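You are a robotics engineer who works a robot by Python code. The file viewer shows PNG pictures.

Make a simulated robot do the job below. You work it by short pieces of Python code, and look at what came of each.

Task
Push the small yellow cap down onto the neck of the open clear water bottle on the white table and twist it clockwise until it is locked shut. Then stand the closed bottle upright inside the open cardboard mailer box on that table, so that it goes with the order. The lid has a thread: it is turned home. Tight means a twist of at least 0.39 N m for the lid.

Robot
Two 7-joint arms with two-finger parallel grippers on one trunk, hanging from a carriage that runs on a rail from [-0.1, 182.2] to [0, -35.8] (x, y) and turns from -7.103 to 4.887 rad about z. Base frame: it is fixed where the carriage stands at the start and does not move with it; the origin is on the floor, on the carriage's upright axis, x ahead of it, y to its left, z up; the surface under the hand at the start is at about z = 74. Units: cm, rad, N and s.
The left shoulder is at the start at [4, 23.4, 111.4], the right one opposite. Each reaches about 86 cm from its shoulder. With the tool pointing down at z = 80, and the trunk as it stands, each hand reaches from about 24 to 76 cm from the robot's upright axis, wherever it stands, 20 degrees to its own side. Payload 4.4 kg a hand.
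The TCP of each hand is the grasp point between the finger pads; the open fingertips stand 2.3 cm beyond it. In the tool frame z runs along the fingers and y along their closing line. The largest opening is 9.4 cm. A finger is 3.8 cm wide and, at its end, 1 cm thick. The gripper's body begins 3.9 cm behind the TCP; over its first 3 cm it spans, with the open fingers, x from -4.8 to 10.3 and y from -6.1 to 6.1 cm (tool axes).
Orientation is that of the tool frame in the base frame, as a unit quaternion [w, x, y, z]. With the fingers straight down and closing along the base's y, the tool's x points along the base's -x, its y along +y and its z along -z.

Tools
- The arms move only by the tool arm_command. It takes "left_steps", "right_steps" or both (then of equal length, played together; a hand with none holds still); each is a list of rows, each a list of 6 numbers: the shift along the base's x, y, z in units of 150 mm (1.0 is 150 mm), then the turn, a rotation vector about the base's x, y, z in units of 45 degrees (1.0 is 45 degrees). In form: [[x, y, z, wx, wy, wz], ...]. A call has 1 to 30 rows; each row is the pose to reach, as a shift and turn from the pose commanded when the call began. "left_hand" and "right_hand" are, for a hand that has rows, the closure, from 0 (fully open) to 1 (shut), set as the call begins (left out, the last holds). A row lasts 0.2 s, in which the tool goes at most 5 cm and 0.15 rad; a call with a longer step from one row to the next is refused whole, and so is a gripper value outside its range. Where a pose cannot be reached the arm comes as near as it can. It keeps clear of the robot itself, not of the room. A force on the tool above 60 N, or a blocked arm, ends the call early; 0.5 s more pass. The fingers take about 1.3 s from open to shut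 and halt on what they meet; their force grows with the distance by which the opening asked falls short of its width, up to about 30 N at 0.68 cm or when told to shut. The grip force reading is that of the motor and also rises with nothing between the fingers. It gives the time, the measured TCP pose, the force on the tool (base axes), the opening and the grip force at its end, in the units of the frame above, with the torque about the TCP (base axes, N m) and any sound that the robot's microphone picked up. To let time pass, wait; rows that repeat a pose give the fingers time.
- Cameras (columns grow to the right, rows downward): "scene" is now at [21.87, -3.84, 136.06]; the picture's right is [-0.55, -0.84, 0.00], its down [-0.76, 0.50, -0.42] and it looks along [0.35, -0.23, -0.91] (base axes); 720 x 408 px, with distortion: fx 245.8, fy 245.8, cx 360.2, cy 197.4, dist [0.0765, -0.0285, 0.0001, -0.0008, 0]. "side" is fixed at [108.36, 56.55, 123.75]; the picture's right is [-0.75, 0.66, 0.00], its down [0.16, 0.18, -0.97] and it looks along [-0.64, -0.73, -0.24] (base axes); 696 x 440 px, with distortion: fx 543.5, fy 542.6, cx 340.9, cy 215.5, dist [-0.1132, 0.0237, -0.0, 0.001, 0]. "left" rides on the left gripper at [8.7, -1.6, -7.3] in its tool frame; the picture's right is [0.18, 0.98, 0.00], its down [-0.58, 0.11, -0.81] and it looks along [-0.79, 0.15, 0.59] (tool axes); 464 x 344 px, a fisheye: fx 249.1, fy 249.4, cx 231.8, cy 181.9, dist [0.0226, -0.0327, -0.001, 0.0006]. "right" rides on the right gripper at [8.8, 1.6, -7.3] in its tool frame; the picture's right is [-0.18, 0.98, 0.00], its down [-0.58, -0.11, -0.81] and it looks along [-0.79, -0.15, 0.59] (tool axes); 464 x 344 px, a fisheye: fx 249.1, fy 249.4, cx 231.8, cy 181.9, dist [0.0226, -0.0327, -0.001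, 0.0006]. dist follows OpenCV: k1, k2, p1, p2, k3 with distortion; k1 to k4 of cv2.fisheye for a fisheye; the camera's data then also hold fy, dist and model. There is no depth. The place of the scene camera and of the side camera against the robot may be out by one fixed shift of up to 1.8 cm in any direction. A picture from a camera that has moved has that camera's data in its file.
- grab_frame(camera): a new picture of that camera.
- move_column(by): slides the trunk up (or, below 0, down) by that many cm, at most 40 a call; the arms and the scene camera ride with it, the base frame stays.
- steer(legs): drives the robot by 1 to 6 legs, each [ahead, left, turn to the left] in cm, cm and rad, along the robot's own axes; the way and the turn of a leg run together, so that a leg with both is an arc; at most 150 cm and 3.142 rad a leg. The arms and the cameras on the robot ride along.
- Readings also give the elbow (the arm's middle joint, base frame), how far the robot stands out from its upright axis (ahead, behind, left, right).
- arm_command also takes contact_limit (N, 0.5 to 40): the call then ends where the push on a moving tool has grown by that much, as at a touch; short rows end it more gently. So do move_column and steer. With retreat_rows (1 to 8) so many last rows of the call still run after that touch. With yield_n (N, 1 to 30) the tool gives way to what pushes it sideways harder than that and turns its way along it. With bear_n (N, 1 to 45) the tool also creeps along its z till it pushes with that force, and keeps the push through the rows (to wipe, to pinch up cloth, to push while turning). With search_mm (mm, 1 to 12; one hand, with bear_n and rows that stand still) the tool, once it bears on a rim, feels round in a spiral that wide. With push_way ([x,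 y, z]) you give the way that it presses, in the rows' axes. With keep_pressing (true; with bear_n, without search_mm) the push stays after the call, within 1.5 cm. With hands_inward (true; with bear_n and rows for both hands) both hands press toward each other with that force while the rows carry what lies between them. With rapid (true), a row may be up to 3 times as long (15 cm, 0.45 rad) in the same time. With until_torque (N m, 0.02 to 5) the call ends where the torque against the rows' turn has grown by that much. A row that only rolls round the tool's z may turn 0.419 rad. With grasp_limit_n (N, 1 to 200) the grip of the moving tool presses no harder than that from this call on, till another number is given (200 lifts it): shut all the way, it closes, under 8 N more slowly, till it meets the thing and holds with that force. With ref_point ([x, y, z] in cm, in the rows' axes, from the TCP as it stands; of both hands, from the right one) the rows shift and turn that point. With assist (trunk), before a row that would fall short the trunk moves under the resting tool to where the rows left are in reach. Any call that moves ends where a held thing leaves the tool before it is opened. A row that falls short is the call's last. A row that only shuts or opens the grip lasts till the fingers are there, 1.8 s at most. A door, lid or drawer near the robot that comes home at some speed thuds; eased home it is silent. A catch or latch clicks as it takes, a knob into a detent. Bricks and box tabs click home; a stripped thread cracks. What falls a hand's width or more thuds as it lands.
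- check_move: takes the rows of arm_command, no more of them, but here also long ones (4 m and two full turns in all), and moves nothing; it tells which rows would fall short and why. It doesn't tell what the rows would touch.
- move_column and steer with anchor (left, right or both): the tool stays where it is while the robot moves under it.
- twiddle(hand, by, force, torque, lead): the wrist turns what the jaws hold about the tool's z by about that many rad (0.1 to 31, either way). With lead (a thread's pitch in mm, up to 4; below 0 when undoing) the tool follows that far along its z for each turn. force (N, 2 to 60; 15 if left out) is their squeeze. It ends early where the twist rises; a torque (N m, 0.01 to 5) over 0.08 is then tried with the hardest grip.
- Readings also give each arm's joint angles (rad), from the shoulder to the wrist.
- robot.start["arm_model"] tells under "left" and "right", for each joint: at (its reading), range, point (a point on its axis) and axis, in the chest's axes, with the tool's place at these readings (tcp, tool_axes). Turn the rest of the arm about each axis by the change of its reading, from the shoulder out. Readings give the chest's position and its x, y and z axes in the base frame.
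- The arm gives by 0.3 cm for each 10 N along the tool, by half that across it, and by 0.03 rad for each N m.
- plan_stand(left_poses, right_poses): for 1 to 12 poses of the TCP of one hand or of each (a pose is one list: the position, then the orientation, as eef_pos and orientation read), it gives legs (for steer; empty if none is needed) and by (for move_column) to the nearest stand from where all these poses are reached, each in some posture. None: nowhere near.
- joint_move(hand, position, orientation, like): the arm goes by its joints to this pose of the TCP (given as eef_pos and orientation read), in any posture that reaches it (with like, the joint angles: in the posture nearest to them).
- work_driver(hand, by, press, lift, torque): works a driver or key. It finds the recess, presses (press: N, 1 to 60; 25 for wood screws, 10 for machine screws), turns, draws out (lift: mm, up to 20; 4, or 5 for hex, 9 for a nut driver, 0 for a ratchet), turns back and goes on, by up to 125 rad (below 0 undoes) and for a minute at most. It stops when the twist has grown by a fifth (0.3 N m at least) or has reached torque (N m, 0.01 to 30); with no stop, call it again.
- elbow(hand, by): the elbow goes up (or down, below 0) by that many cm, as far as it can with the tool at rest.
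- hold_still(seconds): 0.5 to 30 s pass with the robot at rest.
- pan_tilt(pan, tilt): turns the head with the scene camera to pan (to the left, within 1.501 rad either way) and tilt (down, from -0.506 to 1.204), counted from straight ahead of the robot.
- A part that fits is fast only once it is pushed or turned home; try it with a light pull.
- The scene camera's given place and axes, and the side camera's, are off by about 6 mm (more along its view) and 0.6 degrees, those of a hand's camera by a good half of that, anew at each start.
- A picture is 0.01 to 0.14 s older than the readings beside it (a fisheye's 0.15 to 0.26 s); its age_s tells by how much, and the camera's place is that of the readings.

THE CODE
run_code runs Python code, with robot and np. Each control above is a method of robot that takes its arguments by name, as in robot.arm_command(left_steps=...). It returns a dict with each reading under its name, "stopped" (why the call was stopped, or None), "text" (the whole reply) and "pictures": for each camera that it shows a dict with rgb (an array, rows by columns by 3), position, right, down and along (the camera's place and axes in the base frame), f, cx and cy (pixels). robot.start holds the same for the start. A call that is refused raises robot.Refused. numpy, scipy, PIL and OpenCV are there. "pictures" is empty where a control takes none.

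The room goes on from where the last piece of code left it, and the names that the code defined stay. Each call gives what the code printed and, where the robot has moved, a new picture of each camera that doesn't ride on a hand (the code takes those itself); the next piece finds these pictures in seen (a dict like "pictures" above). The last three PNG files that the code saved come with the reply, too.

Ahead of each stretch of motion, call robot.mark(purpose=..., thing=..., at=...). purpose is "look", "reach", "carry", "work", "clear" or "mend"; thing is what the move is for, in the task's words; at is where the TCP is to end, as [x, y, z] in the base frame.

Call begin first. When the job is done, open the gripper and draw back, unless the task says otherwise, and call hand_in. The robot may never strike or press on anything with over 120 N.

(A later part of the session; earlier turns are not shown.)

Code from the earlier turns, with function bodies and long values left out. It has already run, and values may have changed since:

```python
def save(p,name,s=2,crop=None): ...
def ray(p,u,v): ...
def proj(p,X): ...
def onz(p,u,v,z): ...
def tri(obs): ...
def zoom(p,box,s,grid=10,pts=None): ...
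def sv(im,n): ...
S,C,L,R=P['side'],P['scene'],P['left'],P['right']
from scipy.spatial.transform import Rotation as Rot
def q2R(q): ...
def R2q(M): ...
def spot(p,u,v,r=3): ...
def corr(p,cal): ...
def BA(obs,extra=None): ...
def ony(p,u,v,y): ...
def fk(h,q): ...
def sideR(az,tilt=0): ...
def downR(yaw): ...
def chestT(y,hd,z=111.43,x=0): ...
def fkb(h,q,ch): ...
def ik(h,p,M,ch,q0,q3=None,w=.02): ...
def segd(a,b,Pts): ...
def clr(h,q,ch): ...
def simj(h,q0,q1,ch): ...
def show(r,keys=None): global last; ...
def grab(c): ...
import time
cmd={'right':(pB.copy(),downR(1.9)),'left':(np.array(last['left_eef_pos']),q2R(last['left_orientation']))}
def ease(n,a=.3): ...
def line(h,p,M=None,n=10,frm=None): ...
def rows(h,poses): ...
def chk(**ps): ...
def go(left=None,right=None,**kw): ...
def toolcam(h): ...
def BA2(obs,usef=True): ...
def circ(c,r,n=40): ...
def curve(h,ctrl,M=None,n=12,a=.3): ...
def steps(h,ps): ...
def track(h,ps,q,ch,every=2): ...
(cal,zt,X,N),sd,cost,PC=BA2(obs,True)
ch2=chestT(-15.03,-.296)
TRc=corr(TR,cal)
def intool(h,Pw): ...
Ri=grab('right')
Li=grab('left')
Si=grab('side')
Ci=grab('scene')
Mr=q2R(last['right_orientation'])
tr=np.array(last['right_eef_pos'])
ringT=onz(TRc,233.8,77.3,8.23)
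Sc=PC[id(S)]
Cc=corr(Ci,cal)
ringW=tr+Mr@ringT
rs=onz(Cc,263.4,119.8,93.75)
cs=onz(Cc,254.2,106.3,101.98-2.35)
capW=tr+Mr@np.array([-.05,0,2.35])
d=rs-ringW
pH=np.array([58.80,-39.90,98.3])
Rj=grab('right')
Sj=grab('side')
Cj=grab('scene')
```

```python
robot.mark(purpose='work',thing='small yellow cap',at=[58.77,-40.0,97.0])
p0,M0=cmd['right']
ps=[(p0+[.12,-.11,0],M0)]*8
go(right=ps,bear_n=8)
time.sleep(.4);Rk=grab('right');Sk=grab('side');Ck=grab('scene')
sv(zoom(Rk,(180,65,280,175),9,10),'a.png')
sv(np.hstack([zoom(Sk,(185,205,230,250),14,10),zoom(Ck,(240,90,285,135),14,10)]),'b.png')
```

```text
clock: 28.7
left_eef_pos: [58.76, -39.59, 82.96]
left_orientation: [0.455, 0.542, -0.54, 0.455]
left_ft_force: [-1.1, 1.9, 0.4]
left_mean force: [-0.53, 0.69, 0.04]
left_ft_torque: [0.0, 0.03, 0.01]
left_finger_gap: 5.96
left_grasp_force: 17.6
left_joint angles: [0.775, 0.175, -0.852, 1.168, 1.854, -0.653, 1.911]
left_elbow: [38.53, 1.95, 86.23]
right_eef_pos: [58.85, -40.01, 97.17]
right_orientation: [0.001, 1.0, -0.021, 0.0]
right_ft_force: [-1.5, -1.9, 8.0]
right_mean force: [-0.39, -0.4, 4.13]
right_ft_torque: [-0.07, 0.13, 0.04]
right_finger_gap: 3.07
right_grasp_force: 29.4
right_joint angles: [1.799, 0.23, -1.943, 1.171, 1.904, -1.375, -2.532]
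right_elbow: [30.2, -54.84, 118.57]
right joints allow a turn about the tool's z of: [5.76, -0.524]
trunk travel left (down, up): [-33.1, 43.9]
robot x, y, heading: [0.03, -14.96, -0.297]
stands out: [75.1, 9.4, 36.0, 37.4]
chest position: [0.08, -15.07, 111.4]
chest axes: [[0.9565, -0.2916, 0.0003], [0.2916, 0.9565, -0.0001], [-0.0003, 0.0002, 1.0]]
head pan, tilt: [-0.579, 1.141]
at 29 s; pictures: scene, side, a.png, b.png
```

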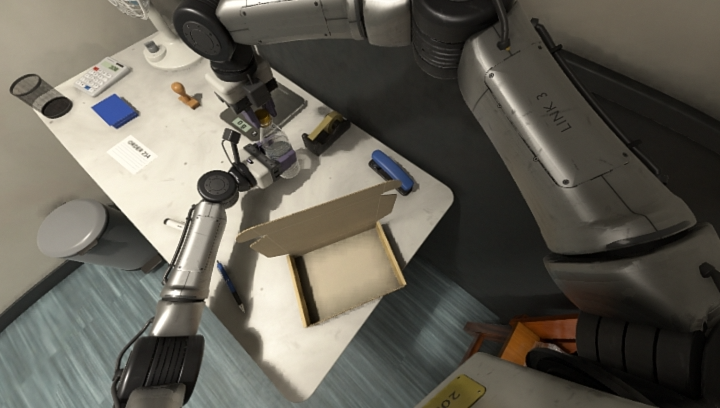

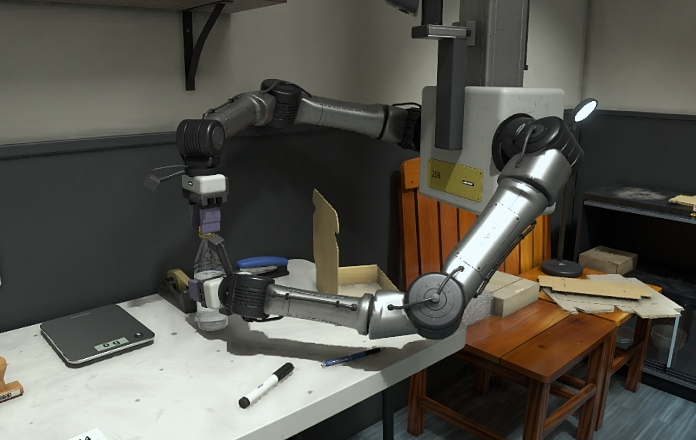

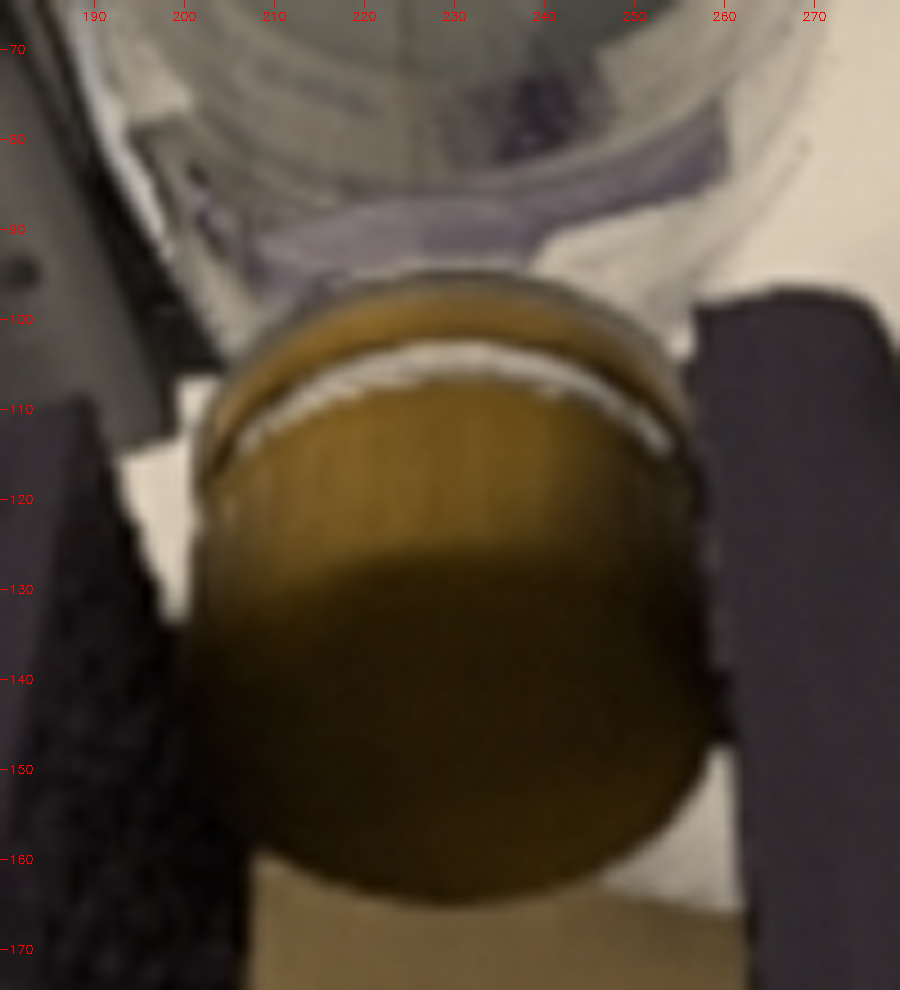

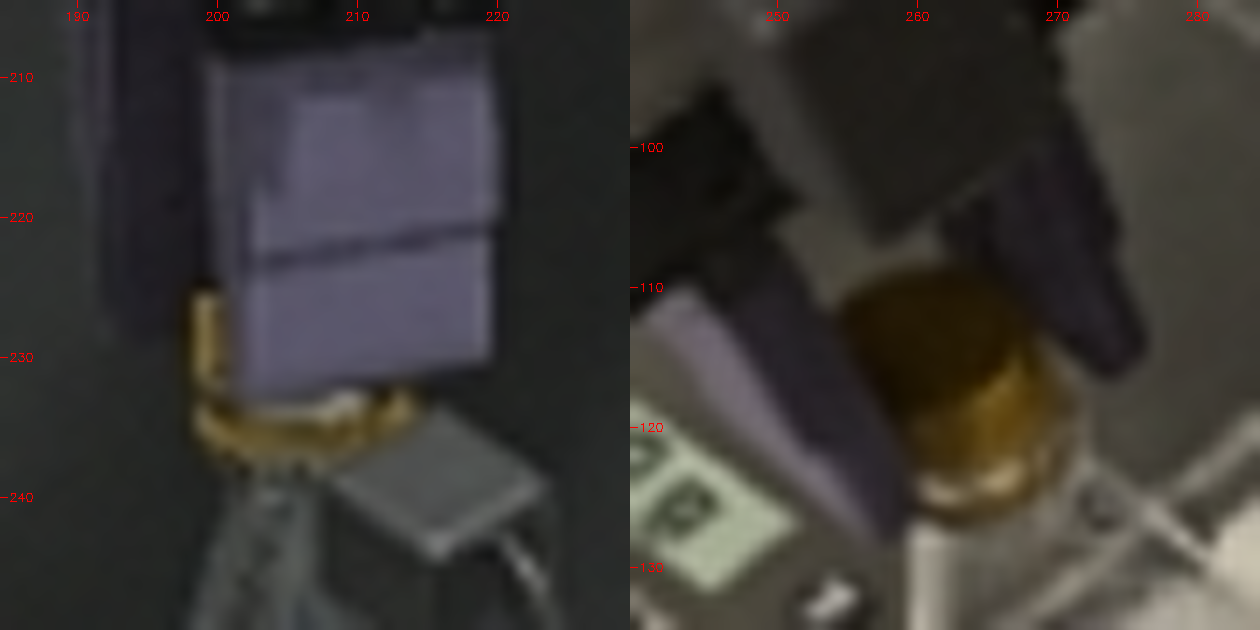

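```python
robot.mark(purpose='work',thing='small yellow cap',at=[58.8,-40.0,96.9])
dth=np.r_[.12,.2,[.28]*11,.22,.17,[.115]*15];th=np.cumsum(dth);print(len(th),th[-1])
r=robot.arm_command(right_steps=[[-.002,-.002,0,0,0,float(-t/(np.pi/4))] for t in th],ref_point=[-.1,0,0],bear_n=7,until_torque=.3);show(r)
time.sleep(.4);Rl=grab('right');Sl=grab('side');Cl=grab('scene');Ll=grab('left')
sv(zoom(Rl,(180,65,280,175),9,10),'a.png')
sv(np.hstack([zoom(Sl,(185,205,230,250),14,10),zoom(Cl,(240,90,285,135),14,10)]),'b.png')
sv(np.hstack([zoom(Li,(140,40,360,230),3,20),zoom(Ll,(140,40,360,230),3,20)]),'c.png')
```

```text
30 5.515000000000004
clock: 33.6
left_eef_pos: [58.77, -39.47, 83.03]
left_orientation: [0.453, 0.543, -0.54, 0.456]
left_ft_force: [-0.8, -0.1, -0.4]
left_ft_torque: [0.01, -0.05, 0.45]
left_finger_gap: 5.96
left_grasp_force: 17.2
left_joint angles: [0.778, 0.175, -0.853, 1.166, 1.85, -0.649, 1.915]
left_elbow: [38.53, 1.95, 86.23]
right_eef_pos: [58.62, -39.89, 96.78]
right_orientation: [0.0, 0.624, 0.781, 0.0]
right_ft_force: [1.1, -0.6, 0.1]
right_ft_torque: [0.0, 0.0, -0.42]
right_finger_gap: 3.07
right_grasp_force: 29.9
right_joint angles: [1.869, 0.197, -2.089, 1.178, 2.033, -1.288, 1.887]
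right_elbow: [30.25, -53.63, 120.59]
right joints allow a turn about the tool's z of: [1.222, -4.887]
trunk travel left (down, up): [-33.1, 43.9]
robot x, y, heading: [0.03, -14.96, -0.297]
stands out: [68.9, 9.4, 36.0, 36.5]
chest position: [0.05, -15.05, 111.38]
chest axes: [[0.9565, -0.2916, 0.0], [0.2916, 0.9565, 0.0], [0.0, 0.0, 1.0]]
head pan, tilt: [-0.579, 1.141]
stopped in row 23 (right hand): the torque grew by the amount asked; the commanded pose is now the measured one
at 34 s; pictures: scene, side, a.png, b.png, c.png
```

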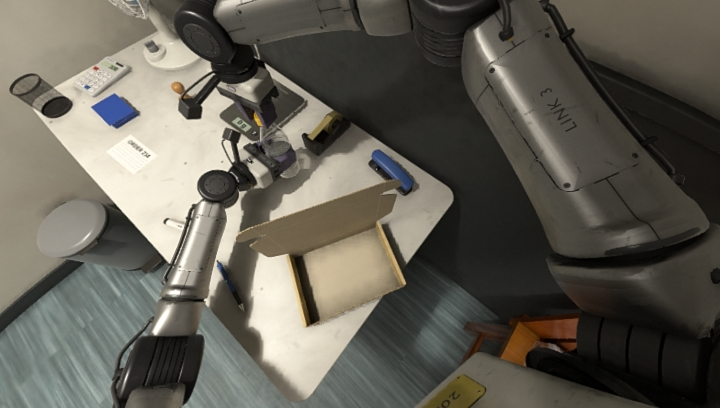

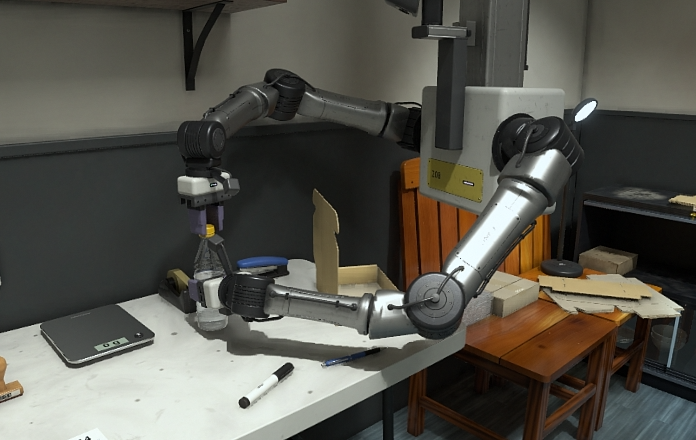

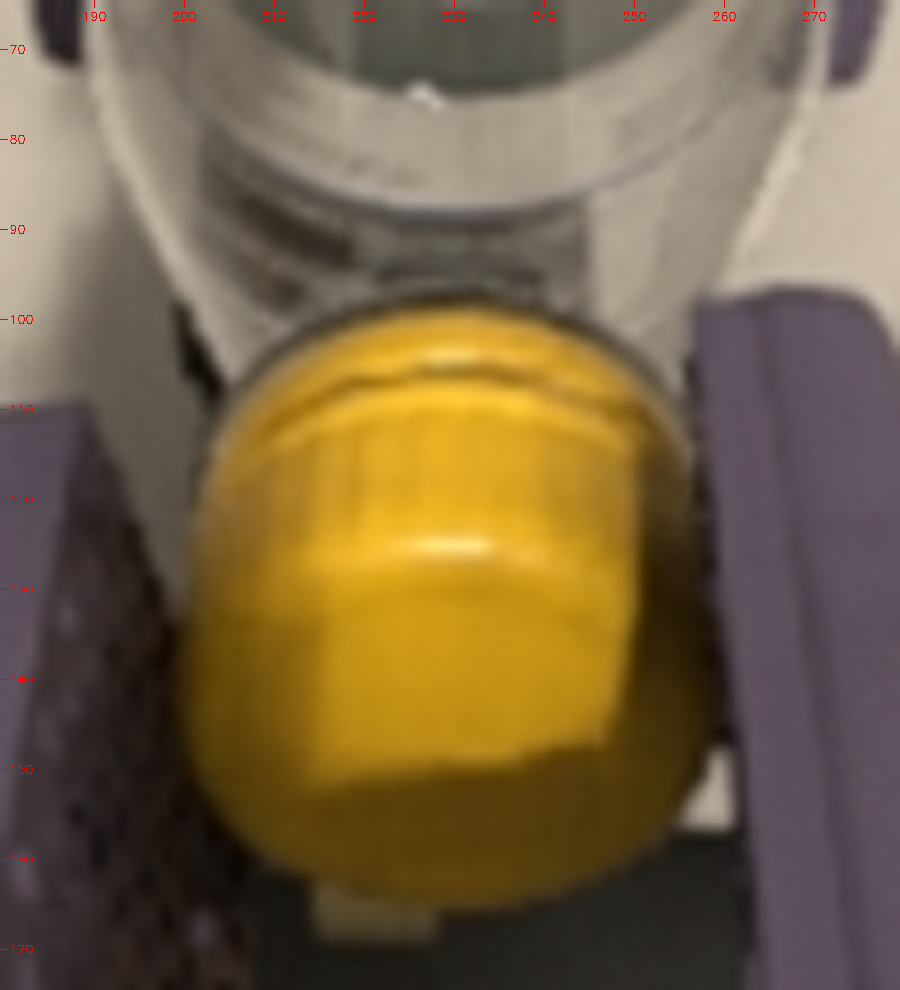

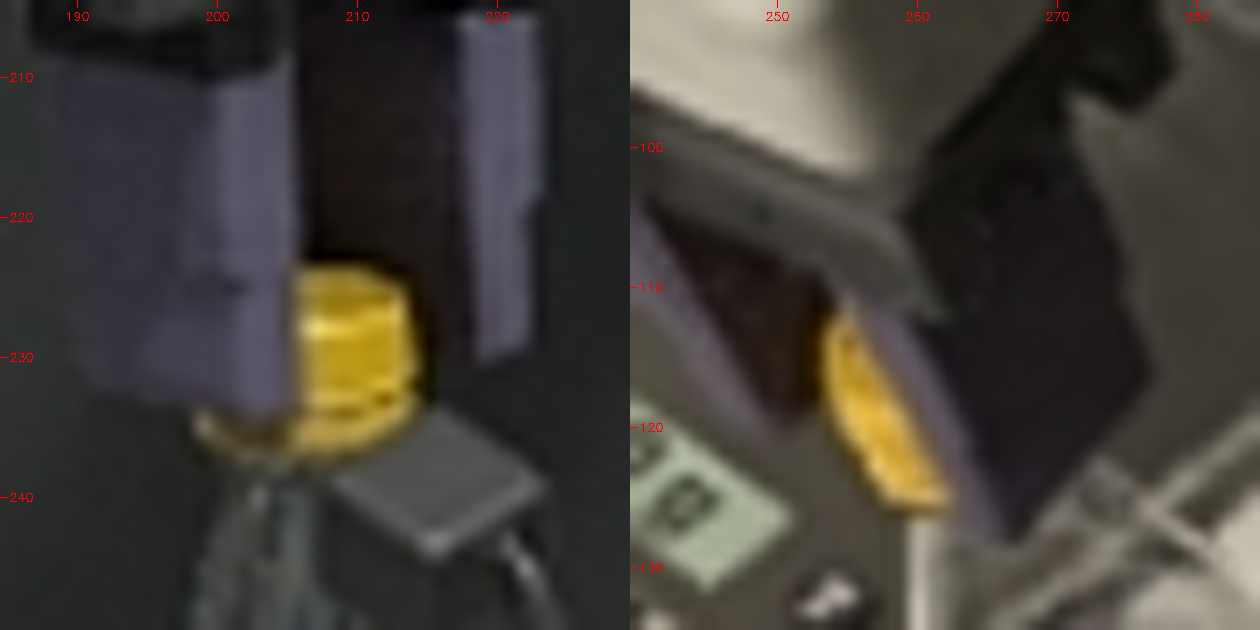

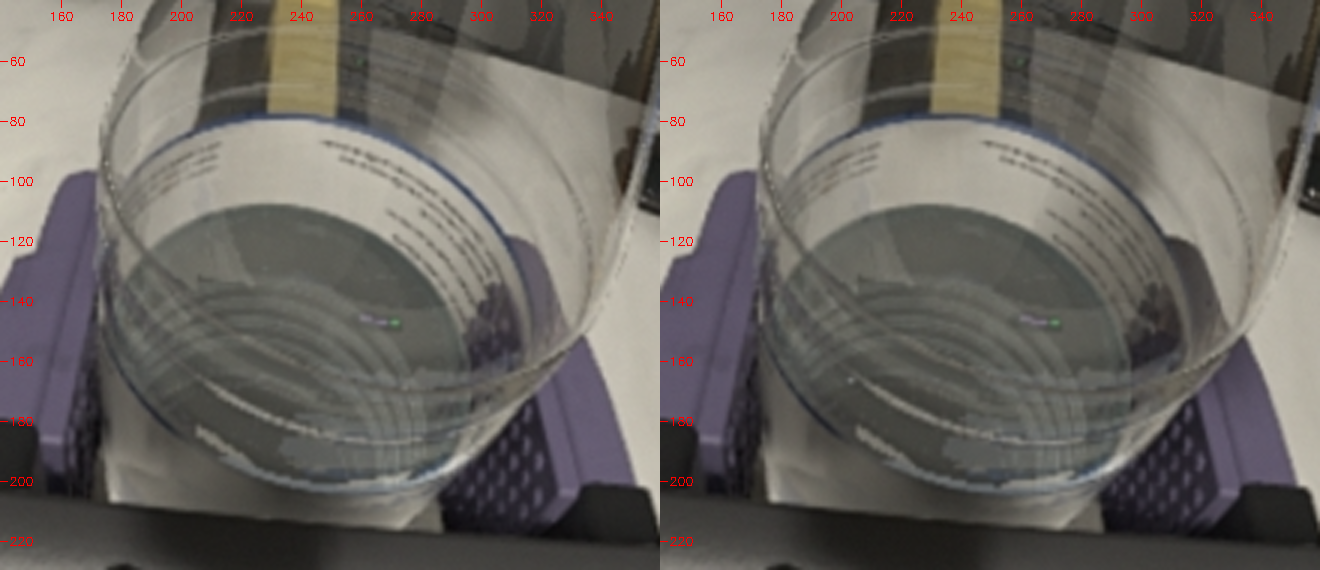

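```python
def snug(a,n):
    r=robot.arm_command(right_steps=[[0,0,-.003,0,0,float(-a*(i+1)/n/(np.pi/4))] for i in range(n)],ref_point=[0,-.1,0]);show(r)
    q=r['right_orientation'];print('yaw',2*np.arctan2(-q[1],q[2]))
snug(.13,3)
time.sleep(.4);Rm=grab('right');Lm=grab('left')
sv(np.hstack([zoom(Rl,(180,65,280,175),6,10),zoom(Rm,(180,65,280,175),6,10)]),'a.png')
sv(np.hstack([zoom(Li,(140,40,360,230),3,20),zoom(Lm,(140,40,360,230),3,20)]),'c.png')
```

```text
clock: 34.6
left_eef_pos: [58.82, -39.34, 82.91]
left_orientation: [-0.461, -0.535, 0.547, -0.45]
left_ft_force: [1.8, 0.4, 0.1]
left_ft_torque: [-0.04, -0.03, -0.51]
left_finger_gap: 5.95
left_grasp_force: 17.5
left_joint angles: [0.782, 0.168, -0.843, 1.147, 1.873, -0.689, 1.881]
left_elbow: [38.59, 2.03, 86.3]
right_eef_pos: [58.73, -39.67, 96.82]
right_orientation: [0.0, 0.66, 0.752, -0.001]
right_ft_force: [-0.9, -0.3, 3.2]
right_ft_torque: [-0.01, -0.03, 0.53]
right_finger_gap: 3.07
right_grasp_force: 29.8
right_joint angles: [1.871, 0.195, -2.093, 1.176, 2.037, -1.286, 1.979]
right_elbow: [30.15, -53.58, 121.1]
right joints allow a turn about the tool's z of: [1.222, -5.061]
trunk travel left (down, up): [-33.1, 43.9]
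robot x, y, heading: [0.03, -14.96, -0.297]
stands out: [68.9, 9.4, 35.8, 36.4]
chest position: [0.07, -15.04, 111.39]
chest axes: [[0.9566, -0.2916, 0.0002], [0.2916, 0.9566, 0.0001], [-0.0002, 0.0, 1.0]]
head pan, tilt: [-0.579, 1.141]
yaw -1.4406686468421053
at 35 s; pictures: scene, side, a.png, c.png
```

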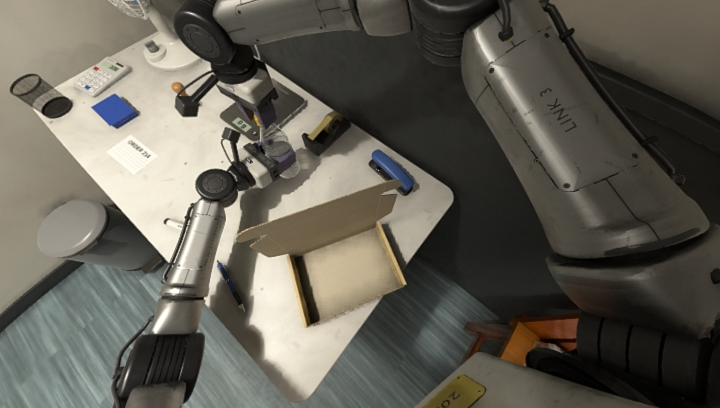

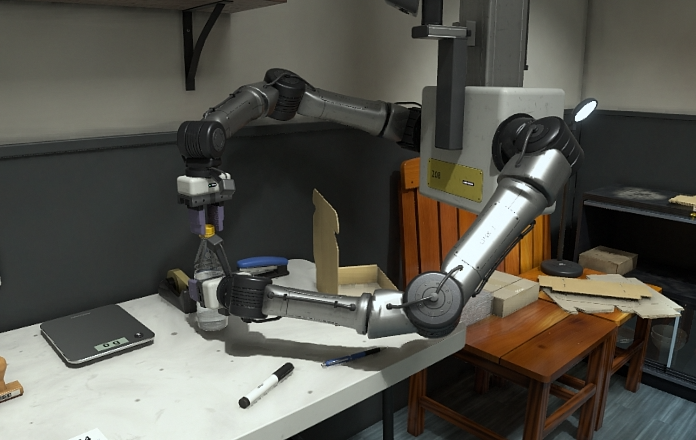

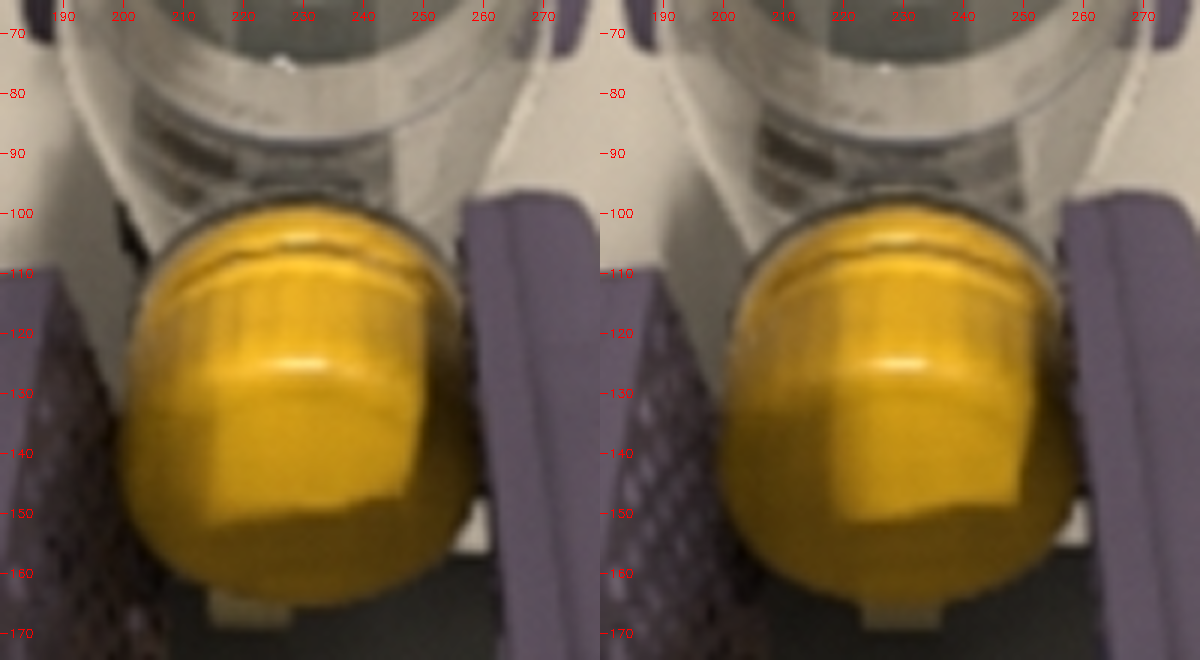

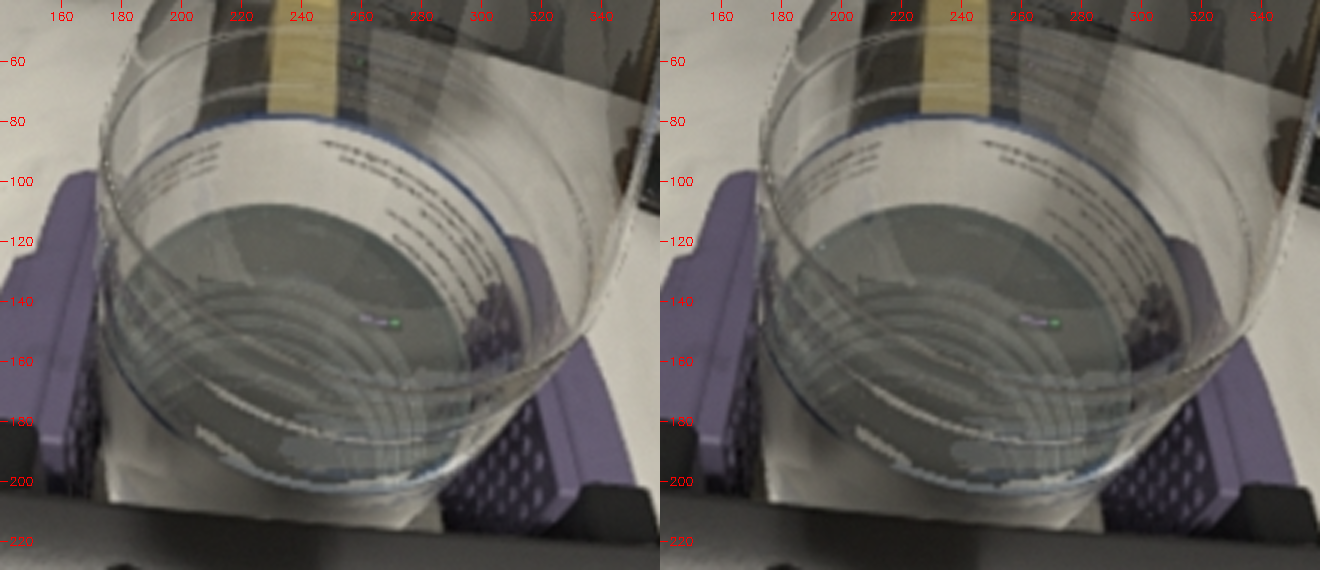

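```python
cmd['right']=(np.array(last['right_eef_pos']),q2R(last['right_orientation']))
pU=[58.0,-42.0,111.0]
robot.mark(purpose='clear',thing='small yellow cap',at=pU)
ps=[cmd['right']]*4+curve('right',[cmd['right'][0]+[0,0,9],pU],None,6)
if chk(right=ps):
    go(right=ps,right_hand=1-6/9.4)
time.sleep(.4);Sn=grab('side');Cn=grab('scene');Rn=grab('right')
sv(zoom(Cn,(220,160,440,340),6,10),'a.png');sv(np.hstack([zoom(Sn,(185,205,230,250),14,10),zoom(Rn,(185,0,275,90),7,10)]),'b.png')
```

```text
every row is in reach
clock: 37.6
left_eef_pos: [58.79, -39.38, 82.91]
left_orientation: [-0.457, -0.54, 0.543, -0.453]
left_ft_force: [0.1, 0.6, 0.0]
left_ft_torque: [0.0, -0.01, 0.0]
left_finger_gap: 5.94
left_grasp_force: 17.6
left_joint angles: [0.78, 0.171, -0.848, 1.159, 1.861, -0.668, 1.901]
left_elbow: [38.23, 1.84, 86.32]
right_eef_pos: [58.02, -42.12, 110.9]
right_orientation: [-0.001, 0.668, 0.744, -0.001]
right_ft_force: [-0.8, 0.3, -0.4]
right_ft_torque: [-0.01, 0.0, 0.04]
right_finger_gap: 5.95
right_grasp_force: 0.1
right_joint angles: [2.054, 0.222, -2.032, 1.091, 2.143, -1.515, 1.908]
right_elbow: [27.25, -53.61, 127.61]
right joints allow a turn about the tool's z of: [1.222, -4.887]
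trunk travel left (down, up): [-33.1, 43.9]
robot x, y, heading: [0.03, -14.96, -0.297]
stands out: [68.8, 9.4, 35.9, 37.3]
chest position: [0.05, -15.05, 111.37]
chest axes: [[0.9566, -0.2916, 0.0], [0.2916, 0.9566, 0.0], [0.0, 0.0, 1.0]]
head pan, tilt: [-0.579, 1.141]
at 38 s; pictures: scene, side, a.png, b.png
```

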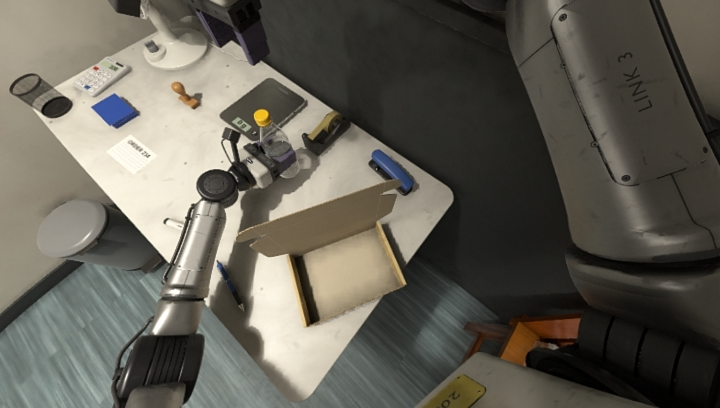

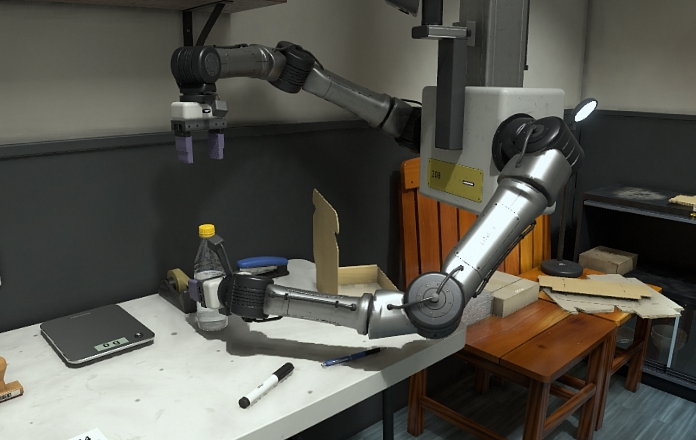

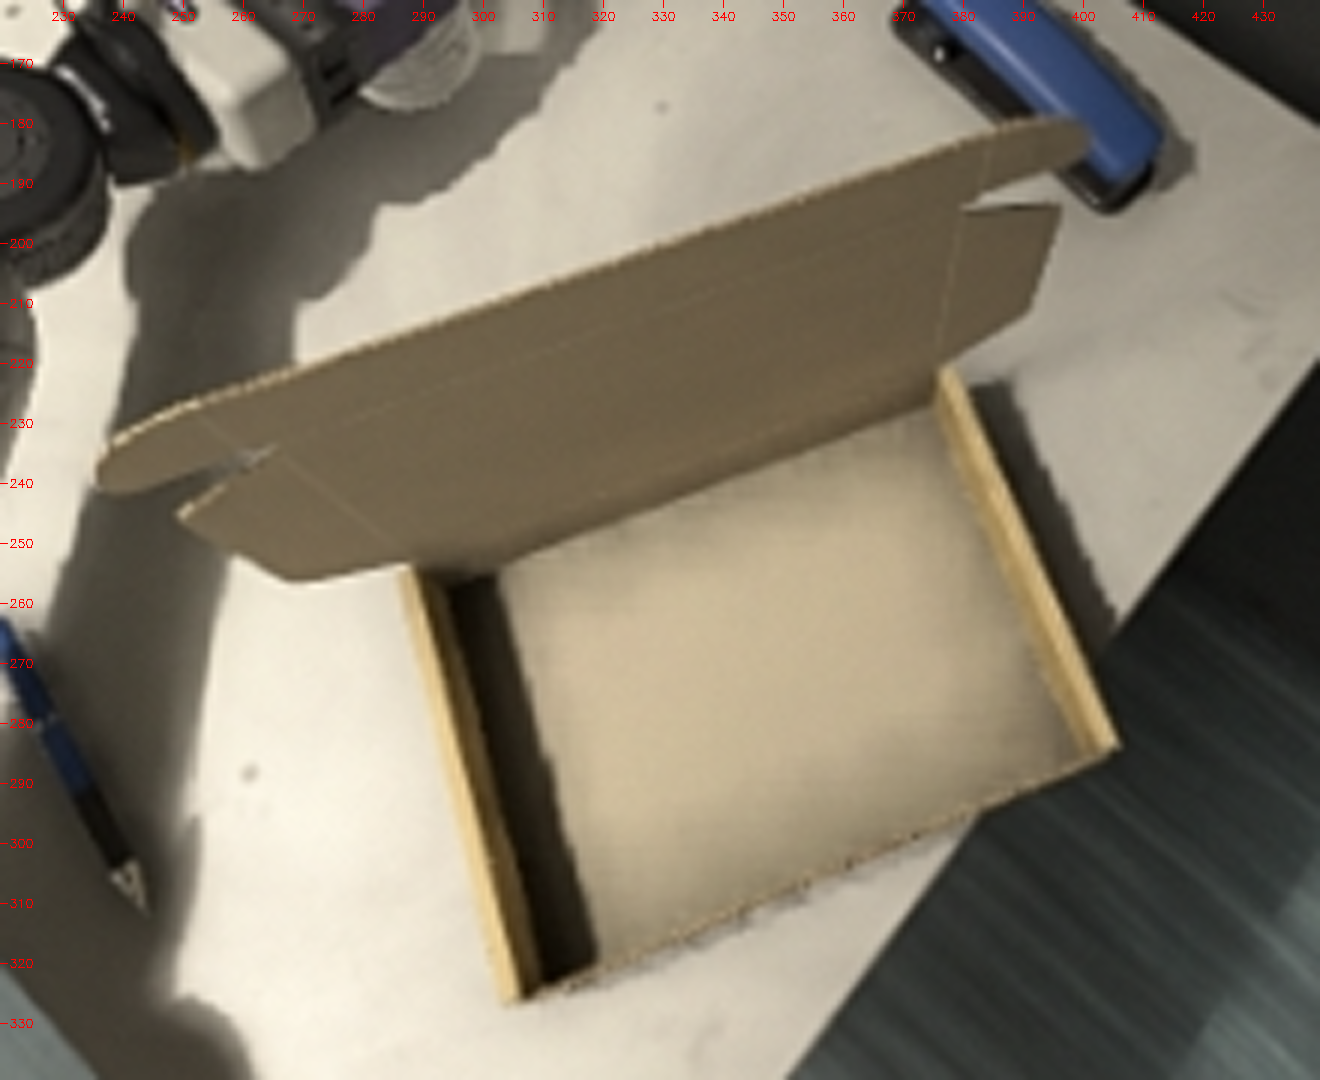

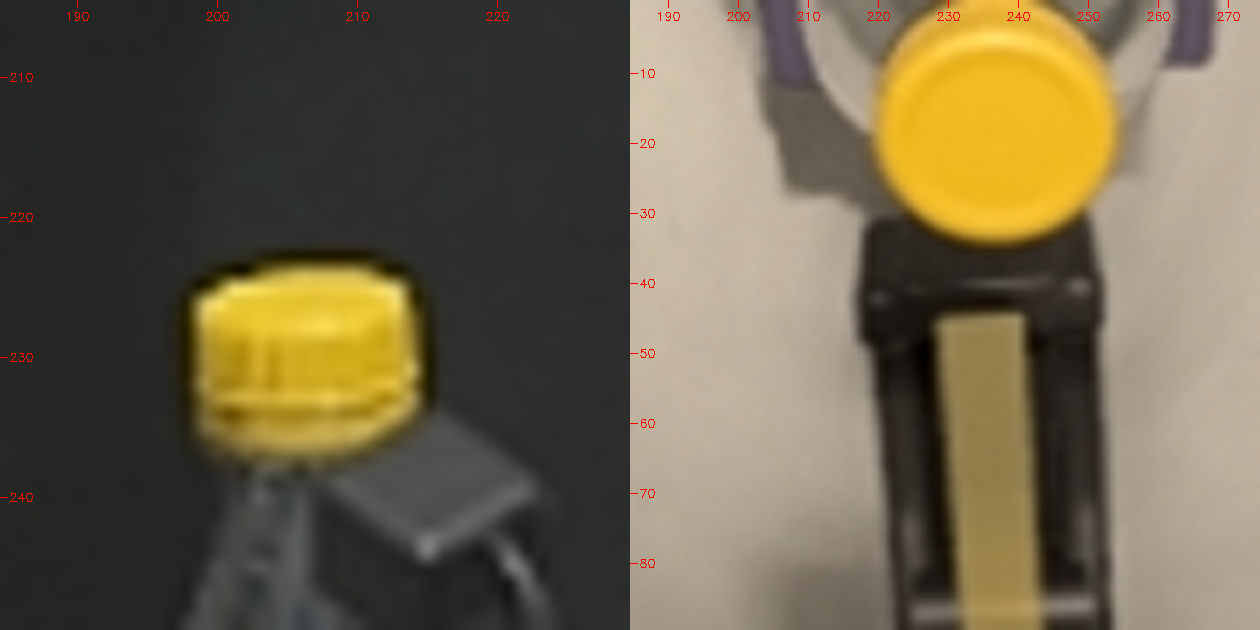

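```python
Cc=corr(Cn,cal);S2,C2,R2=PC[id(S)],PC[id(C)],PC[id(R)]
print('check s6',onz(Cc,261,288.3,zt),X['s6'],'s7',onz(Cc,329.8,177.3,zt),X['s7'])
B={}
for n,o in {'FL':[(S2,405.5,298),(C2,389.5,262.5),(Cc,303.5,326.5)],'FR':[(S2,376.5,264),(C2,493,253),(Cc,406,283.5)],'BL':[(S2,335,304),(C2,384.5,198),(Cc,285.7,254)],'BR':[(C2,474,191.5),(Cc,378,220)],'lidL':[(S2,338,232),(C2,375.5,163),(R2,446,96),(Cc,235.5,240)],'notchL':[(S2,334.5,233),(C2,395,164.5),(Cc,265,234)]}.items():
    B[n],e=tri(o);print(n,B[n],e)
ctr=(B['FL']+B['FR']+B['BL']+B['BR'])/4;print('centre',ctr)
u=(B['FR']-B['FL'])[:2];u/=np.linalg.norm(u);print(u)
lidpts=np.array([np.r_[B['lidL'][:2]+u*s,z] for s in np.linspace(0,32,33) for z in np.linspace(79,98.5,14)])
cmd['left']=(np.array(last['left_eef_pos']),q2R(last['left_orientation']))
qL=np.array(last['left_joint angles'])
for az in(-80,-90,-100):
    Mb=sideR(np.radians(az),np.radians(10))
    pc=curve('left',[[58.8,-38.5,87.5],[57.5,-22,90.5],[50,-9,90.5],[34,-10,90.5],[26.8,-28,90.5]],Mb,22);print(az,steps('left',pc))
    q=track('left',pc,qL,ch2);track('left',line('left',[26.8,-28,83.2],Mb,2,pc[-1]),q,ch2)
    chk(left=pc+line('left',[26.8,-28,83.2],Mb,4,pc[-1]))
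```

```text
check s6 [ 39.978 -13.881  73.831] [ 39.796 -13.88   73.829] s7 [ 47.947 -45.645  73.831] [ 47.788 -45.514  73.832]
FL [ 26.046 -15.154  78.528] [0.37, 0.72, 0.37]
FR [ 14.94  -35.417  78.595] [0.02, 0.06, 0.07]
BL [ 39.508 -22.903  78.683] [0.03, 0.21, 0.22]
BR [ 28.595 -42.972  78.379] [0.08, 0.08]
lidL [ 41.403 -19.736  95.76 ] [0.58, 0.64, 0.98, 0.33]
notchL [ 39.296 -23.559  93.86 ] [0.23, 0.09, 0.21]
centre [ 27.272 -29.112  78.546]
[-0.481 -0.877]
-80 (np.float64(3.84171339741233), 0.010514885584172013)
[ 58.8 -38.5  85. ] [ 0.79  0.22 -0.87  1.23  1.83 -0.65  1.99] 0.0 elb [39.  4. 87.] [23.4 16.4 12.9 17.6]
[ 58.5 -34.8  87.7] [ 0.79  0.33 -0.88  1.4   1.8  -0.63  2.12] 0.0 elb [40.  8. 87.] [27.6 20.4 14.9 16.9]
[ 57.9 -28.   89.4] [ 0.74  0.5  -0.84  1.58  1.82 -0.63  2.19] 0.0 elb [39. 14. 88.] [33.5 26.7 17.7 16.3]
[ 56.1 -20.6  90.3] [ 0.64  0.69 -0.77  1.76  1.87 -0.62  2.2 ] 0.0 elb [36. 21. 89.] [38.1 33.6 20.5 14.7]
[ 52.6 -13.8  90.5] [ 0.48  0.87 -0.67  1.94  1.95 -0.59  2.16] 0.0 elb [32. 28. 90.] [41.1 40.4 24.  12.7]
[46.3 -9.8 90.5] [ 0.28  1.04 -0.59  2.16  1.98 -0.45  2.14] 0.0 elb [28. 34. 92.] [42.2 46.  26.1 11.1]
[ 38.8 -10.4  90.5] [ 0.18  1.13 -0.68  2.39  1.61 -0.25  2.46] 0.0 elb [26. 36. 94.] [42.3 47.6 25.6  9.7]
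[ 33.2 -15.7  90.5] [-0.01  0.78 -0.53  2.51  0.98 -0.57  2.89] 0.02 elb [20. 29. 84.] [42.2 42.8 22.4  9.1]
[ 29.6 -21.6  90.5] [-0.12  0.34 -0.5   2.51  0.8  -0.9   2.74] 0.59 elb [13. 17. 76.] [41.8 36.8 19.4  9. ]
[ 27.7 -25.9  90.5] [-0.14  0.17 -0.58  2.5   0.62 -0.99  2.73] 0.0 elb [ 9. 11. 74.] [41.4 34.9 19.   9.1]
[ 26.8 -28.   90.5] [-0.15  0.1  -0.64  2.48  0.54 -1.    2.73] 0.0 elb [ 8.  9. 74.] [41.3 34.2 18.8  8.9]
[ 26.8 -28.   83.2] [-0.21  0.21 -0.66  2.31  0.64 -0.73  2.59] 0.0 elb [ 7. 13. 75.] [42.  37.2 18.8  8.8]
left hand would fall short: row 16, 17, 18, 19, 20, 21 (row 16: joint 4 at its end (1 is at the shoulder); short by 1.1 cm and 0.0 rad; another posture of the arm reaches the last pose; with assist the robot looks for a place from which the rows are in reach)
-90 (np.float64(3.84171339741233), 0.00041721198901069985)
[ 58.8 -38.5  85. ] [ 0.8   0.21 -0.86  1.23  1.84 -0.66  1.98] 0.0 elb [39.  3. 87.] [23.3 16.4 13.  17.7]
[ 58.5 -34.8  87.7] [ 0.79  0.33 -0.87  1.38  1.82 -0.65  2.09] 0.0 elb [40.  8. 87.] [27.4 20.3 15.1 17.2]
[ 57.9 -28.   89.4] [ 0.74  0.49 -0.82  1.56  1.85 -0.68  2.14] 0.0 elb [39. 14. 88.] [33.2 26.5 18.2 16.6]
[ 56.1 -20.6  90.3] [ 0.65  0.67 -0.75  1.73  1.93 -0.7   2.13] 0.0 elb [36. 21. 88.] [37.8 33.3 21.1 14.7]
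[ 52.6 -13.8  90.5] [ 0.49  0.84 -0.64  1.9   2.02 -0.69  2.08] 0.0 elb [32. 27. 89.] [40.9 39.9 24.6 12.7]
[46.3 -9.8 90.5] [ 0.28  1.   -0.55  2.12  2.08 -0.6   2.05] 0.0 elb [28. 33. 91.] [42.2 45.4 26.4 11.1]
[ 38.8 -10.4  90.5] [ 0.18  1.09 -0.62  2.34  1.93 -0.4   2.15] 0.0 elb [26. 36. 93.] [42.3 47.2 25.4  9.7]
[ 33.2 -15.7  90.5] [ 0.14  0.89 -0.66  2.46  1.26 -0.48  2.7 ] 0.0 elb [24. 31. 87.] [42.2 42.8 21.6  9.2]
[ 29.6 -21.6  90.5] [ 0.12  0.6  -0.7   2.49  0.91 -0.7   2.88] 0.0 elb [22. 23. 80.] [41.4 36.6 18.3  9.4]
[ 27.7 -25.9  90.5] [ 0.12  0.44 -0.77  2.46  0.75 -0.8   2.92] 0.0 elb [21. 18. 77.] [40.5 32.6 16.9  9.1]
[ 26.8 -28.   90.5] [ 0.12  0.36 -0.8   2.44  0.69 -0.84  2.93] 0.0 elb [20. 15. 76.] [39.9 30.9 16.5  8.9]
[ 26.8 -28.   83.2] [ 0.07  0.45 -0.88  2.28  0.75 -0.59  2.77] 0.0 elb [19. 18. 77.] [41.  33.7 16.5  8.8]
every row is in reach
-100 (np.float64(3.84171339741233), 0.009716953543441004)
[ 58.8 -38.5  85. ] [ 0.8   0.21 -0.86  1.22  1.85 -0.66  1.97] 0.0 elb [39.  3. 87.] [23.2 16.3 13.  17.8]
[ 58.5 -34.8  87.7] [ 0.8   0.32 -0.86  1.37  1.84 -0.68  2.07] 0.0 elb [40.  7. 88.] [27.2 20.2 15.3 17.5]
[ 57.9 -28.   89.4] [ 0.75  0.48 -0.81  1.54  1.89 -0.72  2.1 ] 0.0 elb [39. 14. 88.] [32.9 26.3 18.6 16.9]
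[ 56.1 -20.6  90.3] [ 0.65  0.65 -0.73  1.7   1.97 -0.77  2.08] 0.0 elb [37. 20. 88.] [37.5 32.9 21.8 14.8]
[ 52.6 -13.8  90.5] [ 0.51  0.82 -0.63  1.86  2.08 -0.79  2.02] 0.0 elb [33. 27. 89.] [40.6 39.4 25.2 12.7]
[46.3 -9.8 90.5] [ 0.31  0.97 -0.54  2.07  2.14 -0.73  1.98] 0.0 elb [28. 32. 91.] [42.1 44.7 26.6 11.1]
[ 38.8 -10.4  90.5] [ 0.19  1.05 -0.58  2.28  2.05 -0.57  2.03] 0.0 elb [26. 35. 92.] [42.3 46.4 25.2  9.7]
[ 33.2 -15.7  90.5] [ 0.26  0.94 -0.75  2.41  1.6  -0.49  2.41] 0.0 elb [27. 31. 89.] [42.1 42.4 20.8  9.2]
[ 29.6 -21.6  90.5] [ 0.26  0.69 -0.8   2.43  1.19 -0.63  2.71] 0.0 elb [27. 25. 83.] [41.  36.  16.7  9.4]
[ 27.7 -25.9  90.5] [ 0.27  0.53 -0.85  2.41  1.02 -0.72  2.8 ] 0.0 elb [26. 19. 80.] [39.7 31.5 14.6  9.1]
[ 26.8 -28.   90.5] [ 0.27  0.46 -0.88  2.38  0.96 -0.76  2.83] 0.0 elb [26. 17. 79.] [38.9 29.4 14.   8.9]
[ 26.8 -28.   83.2] [ 0.22  0.52 -0.98  2.23  1.07 -0.56  2.59] 0.0 elb [24. 19. 79.] [40.1 31.8 14.   8.8]
every row is in reach
at 38 s; pictures: scene, side
```

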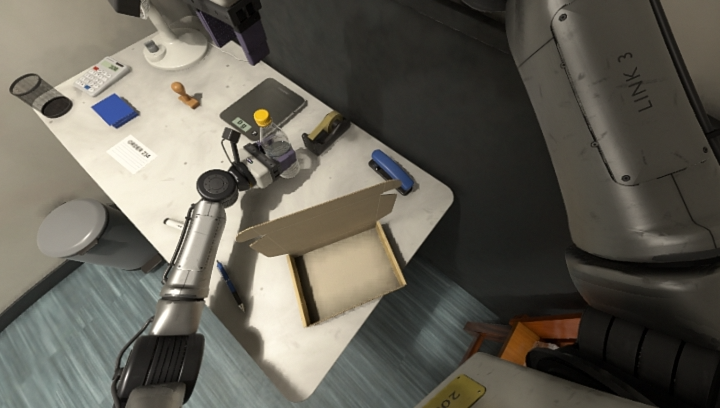

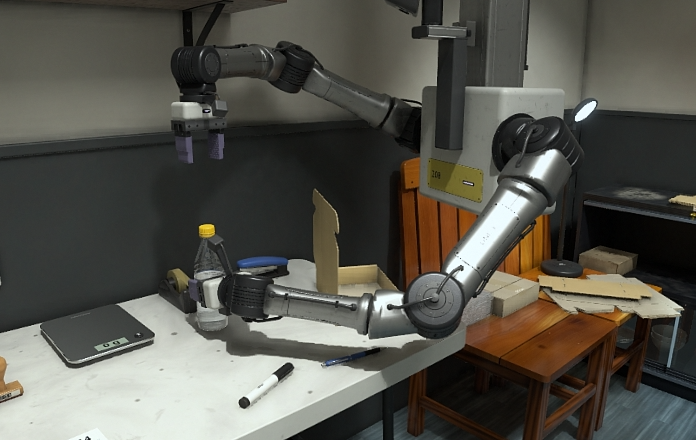

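```python
Mb=Rot.from_rotvec([0,0,np.radians(-12)]).as_matrix()@cmd['left'][1]
pP=np.array([27.0,-28.0,86.0])
pc=curve('left',[[58.8,-38.5,87.5],[57.5,-22,90.3],[50,-9.5,90.3],[34,-10.5,90.3],[27.0,-28,91],pP],Mb,26,.25)
print(steps('left',pc));track('left',pc[-10:],np.array([0.19,1.05,-0.58,2.28,2.05,-0.57,2.03]),ch2,1)
dn=line('left',[27,-28,83.2],Mb,1,pc[-1])
if chk(left=pc+dn+line('left',dn[-1][0]-10*Mb[:,2]+[0,0,1],Mb,3,dn[-1])):
    robot.mark(purpose='carry',thing='closed water bottle',at=[27,-28,83.2])
    go(left=pc)
    time.sleep(.4);So=grab('side');Co=grab('scene');Lo=grab('left')
    sv(zoom(So,(290,170,530,370),5,20),'a.png');sv(zoom(Co,(220,190,440,380),5,20),'b.png');save(Lo,'c.png')
```

```text
(np.float64(3.2031056909470967), 0.009815117639189493)
[ 36.2 -11.8  90.4] [ 0.21  1.04 -0.64  2.34  1.97 -0.54  2.09] 0.0 elb [26. 34. 92.] [42.3 45.7 23.9  9.5]
[ 33.8 -13.9  90.4] [ 0.24  1.   -0.73  2.39  1.78 -0.49  2.24] 0.0 elb [27. 33. 91.] [42.2 44.2 22.2  9.7]
[ 31.9 -16.4  90.5] [ 0.27  0.92 -0.78  2.42  1.55 -0.51  2.44] 0.0 elb [27. 31. 88.] [42.  41.7 20.2 10. ]
[ 30.5 -19.3  90.7] [ 0.29  0.8  -0.81  2.43  1.36 -0.57  2.6 ] 0.0 elb [28. 28. 85.] [41.5 38.5 18.   9.8]
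[ 29.3 -22.3  90.6] [ 0.3   0.69 -0.84  2.42  1.22 -0.63  2.7 ] 0.0 elb [27. 24. 83.] [40.7 35.2 16.   9.4]
[ 28.3 -24.7  90.1] [ 0.3   0.6  -0.87  2.39  1.13 -0.67  2.74] 0.0 elb [27. 21. 81.] [40.  32.7 14.6  9.1]
[ 27.6 -26.6  89.2] [ 0.29  0.54 -0.9   2.36  1.08 -0.68  2.74] 0.0 elb [27. 19. 80.] [39.5 31.1 13.7  8.9]
[ 27.2 -27.6  87.9] [ 0.29  0.51 -0.93  2.32  1.07 -0.67  2.71] 0.0 elb [26. 18. 79.] [39.4 30.5 13.4  8.7]
[ 27.  -28.   86.7] [ 0.28  0.51 -0.95  2.29  1.08 -0.64  2.67] 0.0 elb [26. 18. 79.] [39.4 30.5 13.2  8.7]
[ 27. -28.  86.] [ 0.28  0.52 -0.96  2.27  1.1  -0.62  2.64] 0.0 elb [26. 19. 79.] [39.5 30.7 13.2  8.7]
every row is in reach
clock: 43.3
left_eef_pos: [26.83, -28.05, 86.31]
left_orientation: [-0.502, -0.481, 0.595, -0.404]
left_ft_force: [0.8, 0.2, -2.4]
left_ft_torque: [-0.01, 0.0, -0.04]
left_finger_gap: 5.94
left_grasp_force: 17.2
left_joint angles: [0.286, 0.522, -0.969, 2.285, 1.08, -0.616, 2.665]
left_elbow: [26.36, 18.75, 79.5]
right_eef_pos: [58.0, -41.94, 110.89]
right_orientation: [-0.001, 0.668, 0.744, -0.001]
right_ft_force: [0.6, -0.7, -0.1]
right_ft_torque: [-0.05, -0.02, -0.01]
right_finger_gap: 5.95
right_grasp_force: 0.1
right_joint angles: [2.054, 0.222, -2.032, 1.094, 2.143, -1.513, 1.911]
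right_elbow: [27.25, -53.61, 127.61]
left joints allow a turn about the tool's z of: [6.283, -0.873]
trunk travel left (down, up): [-33.1, 43.9]
robot x, y, heading: [0.03, -14.96, -0.297]
stands out: [68.8, 9.4, 47.7, 37.4]
chest position: [0.04, -15.04, 111.38]
chest axes: [[0.9565, -0.2916, -0.0001], [0.2916, 0.9565, 0.0], [0.0001, 0.0, 1.0]]
head pan, tilt: [-0.579, 1.141]
at 43 s; pictures: scene, side, a.png, b.png, c.png
```

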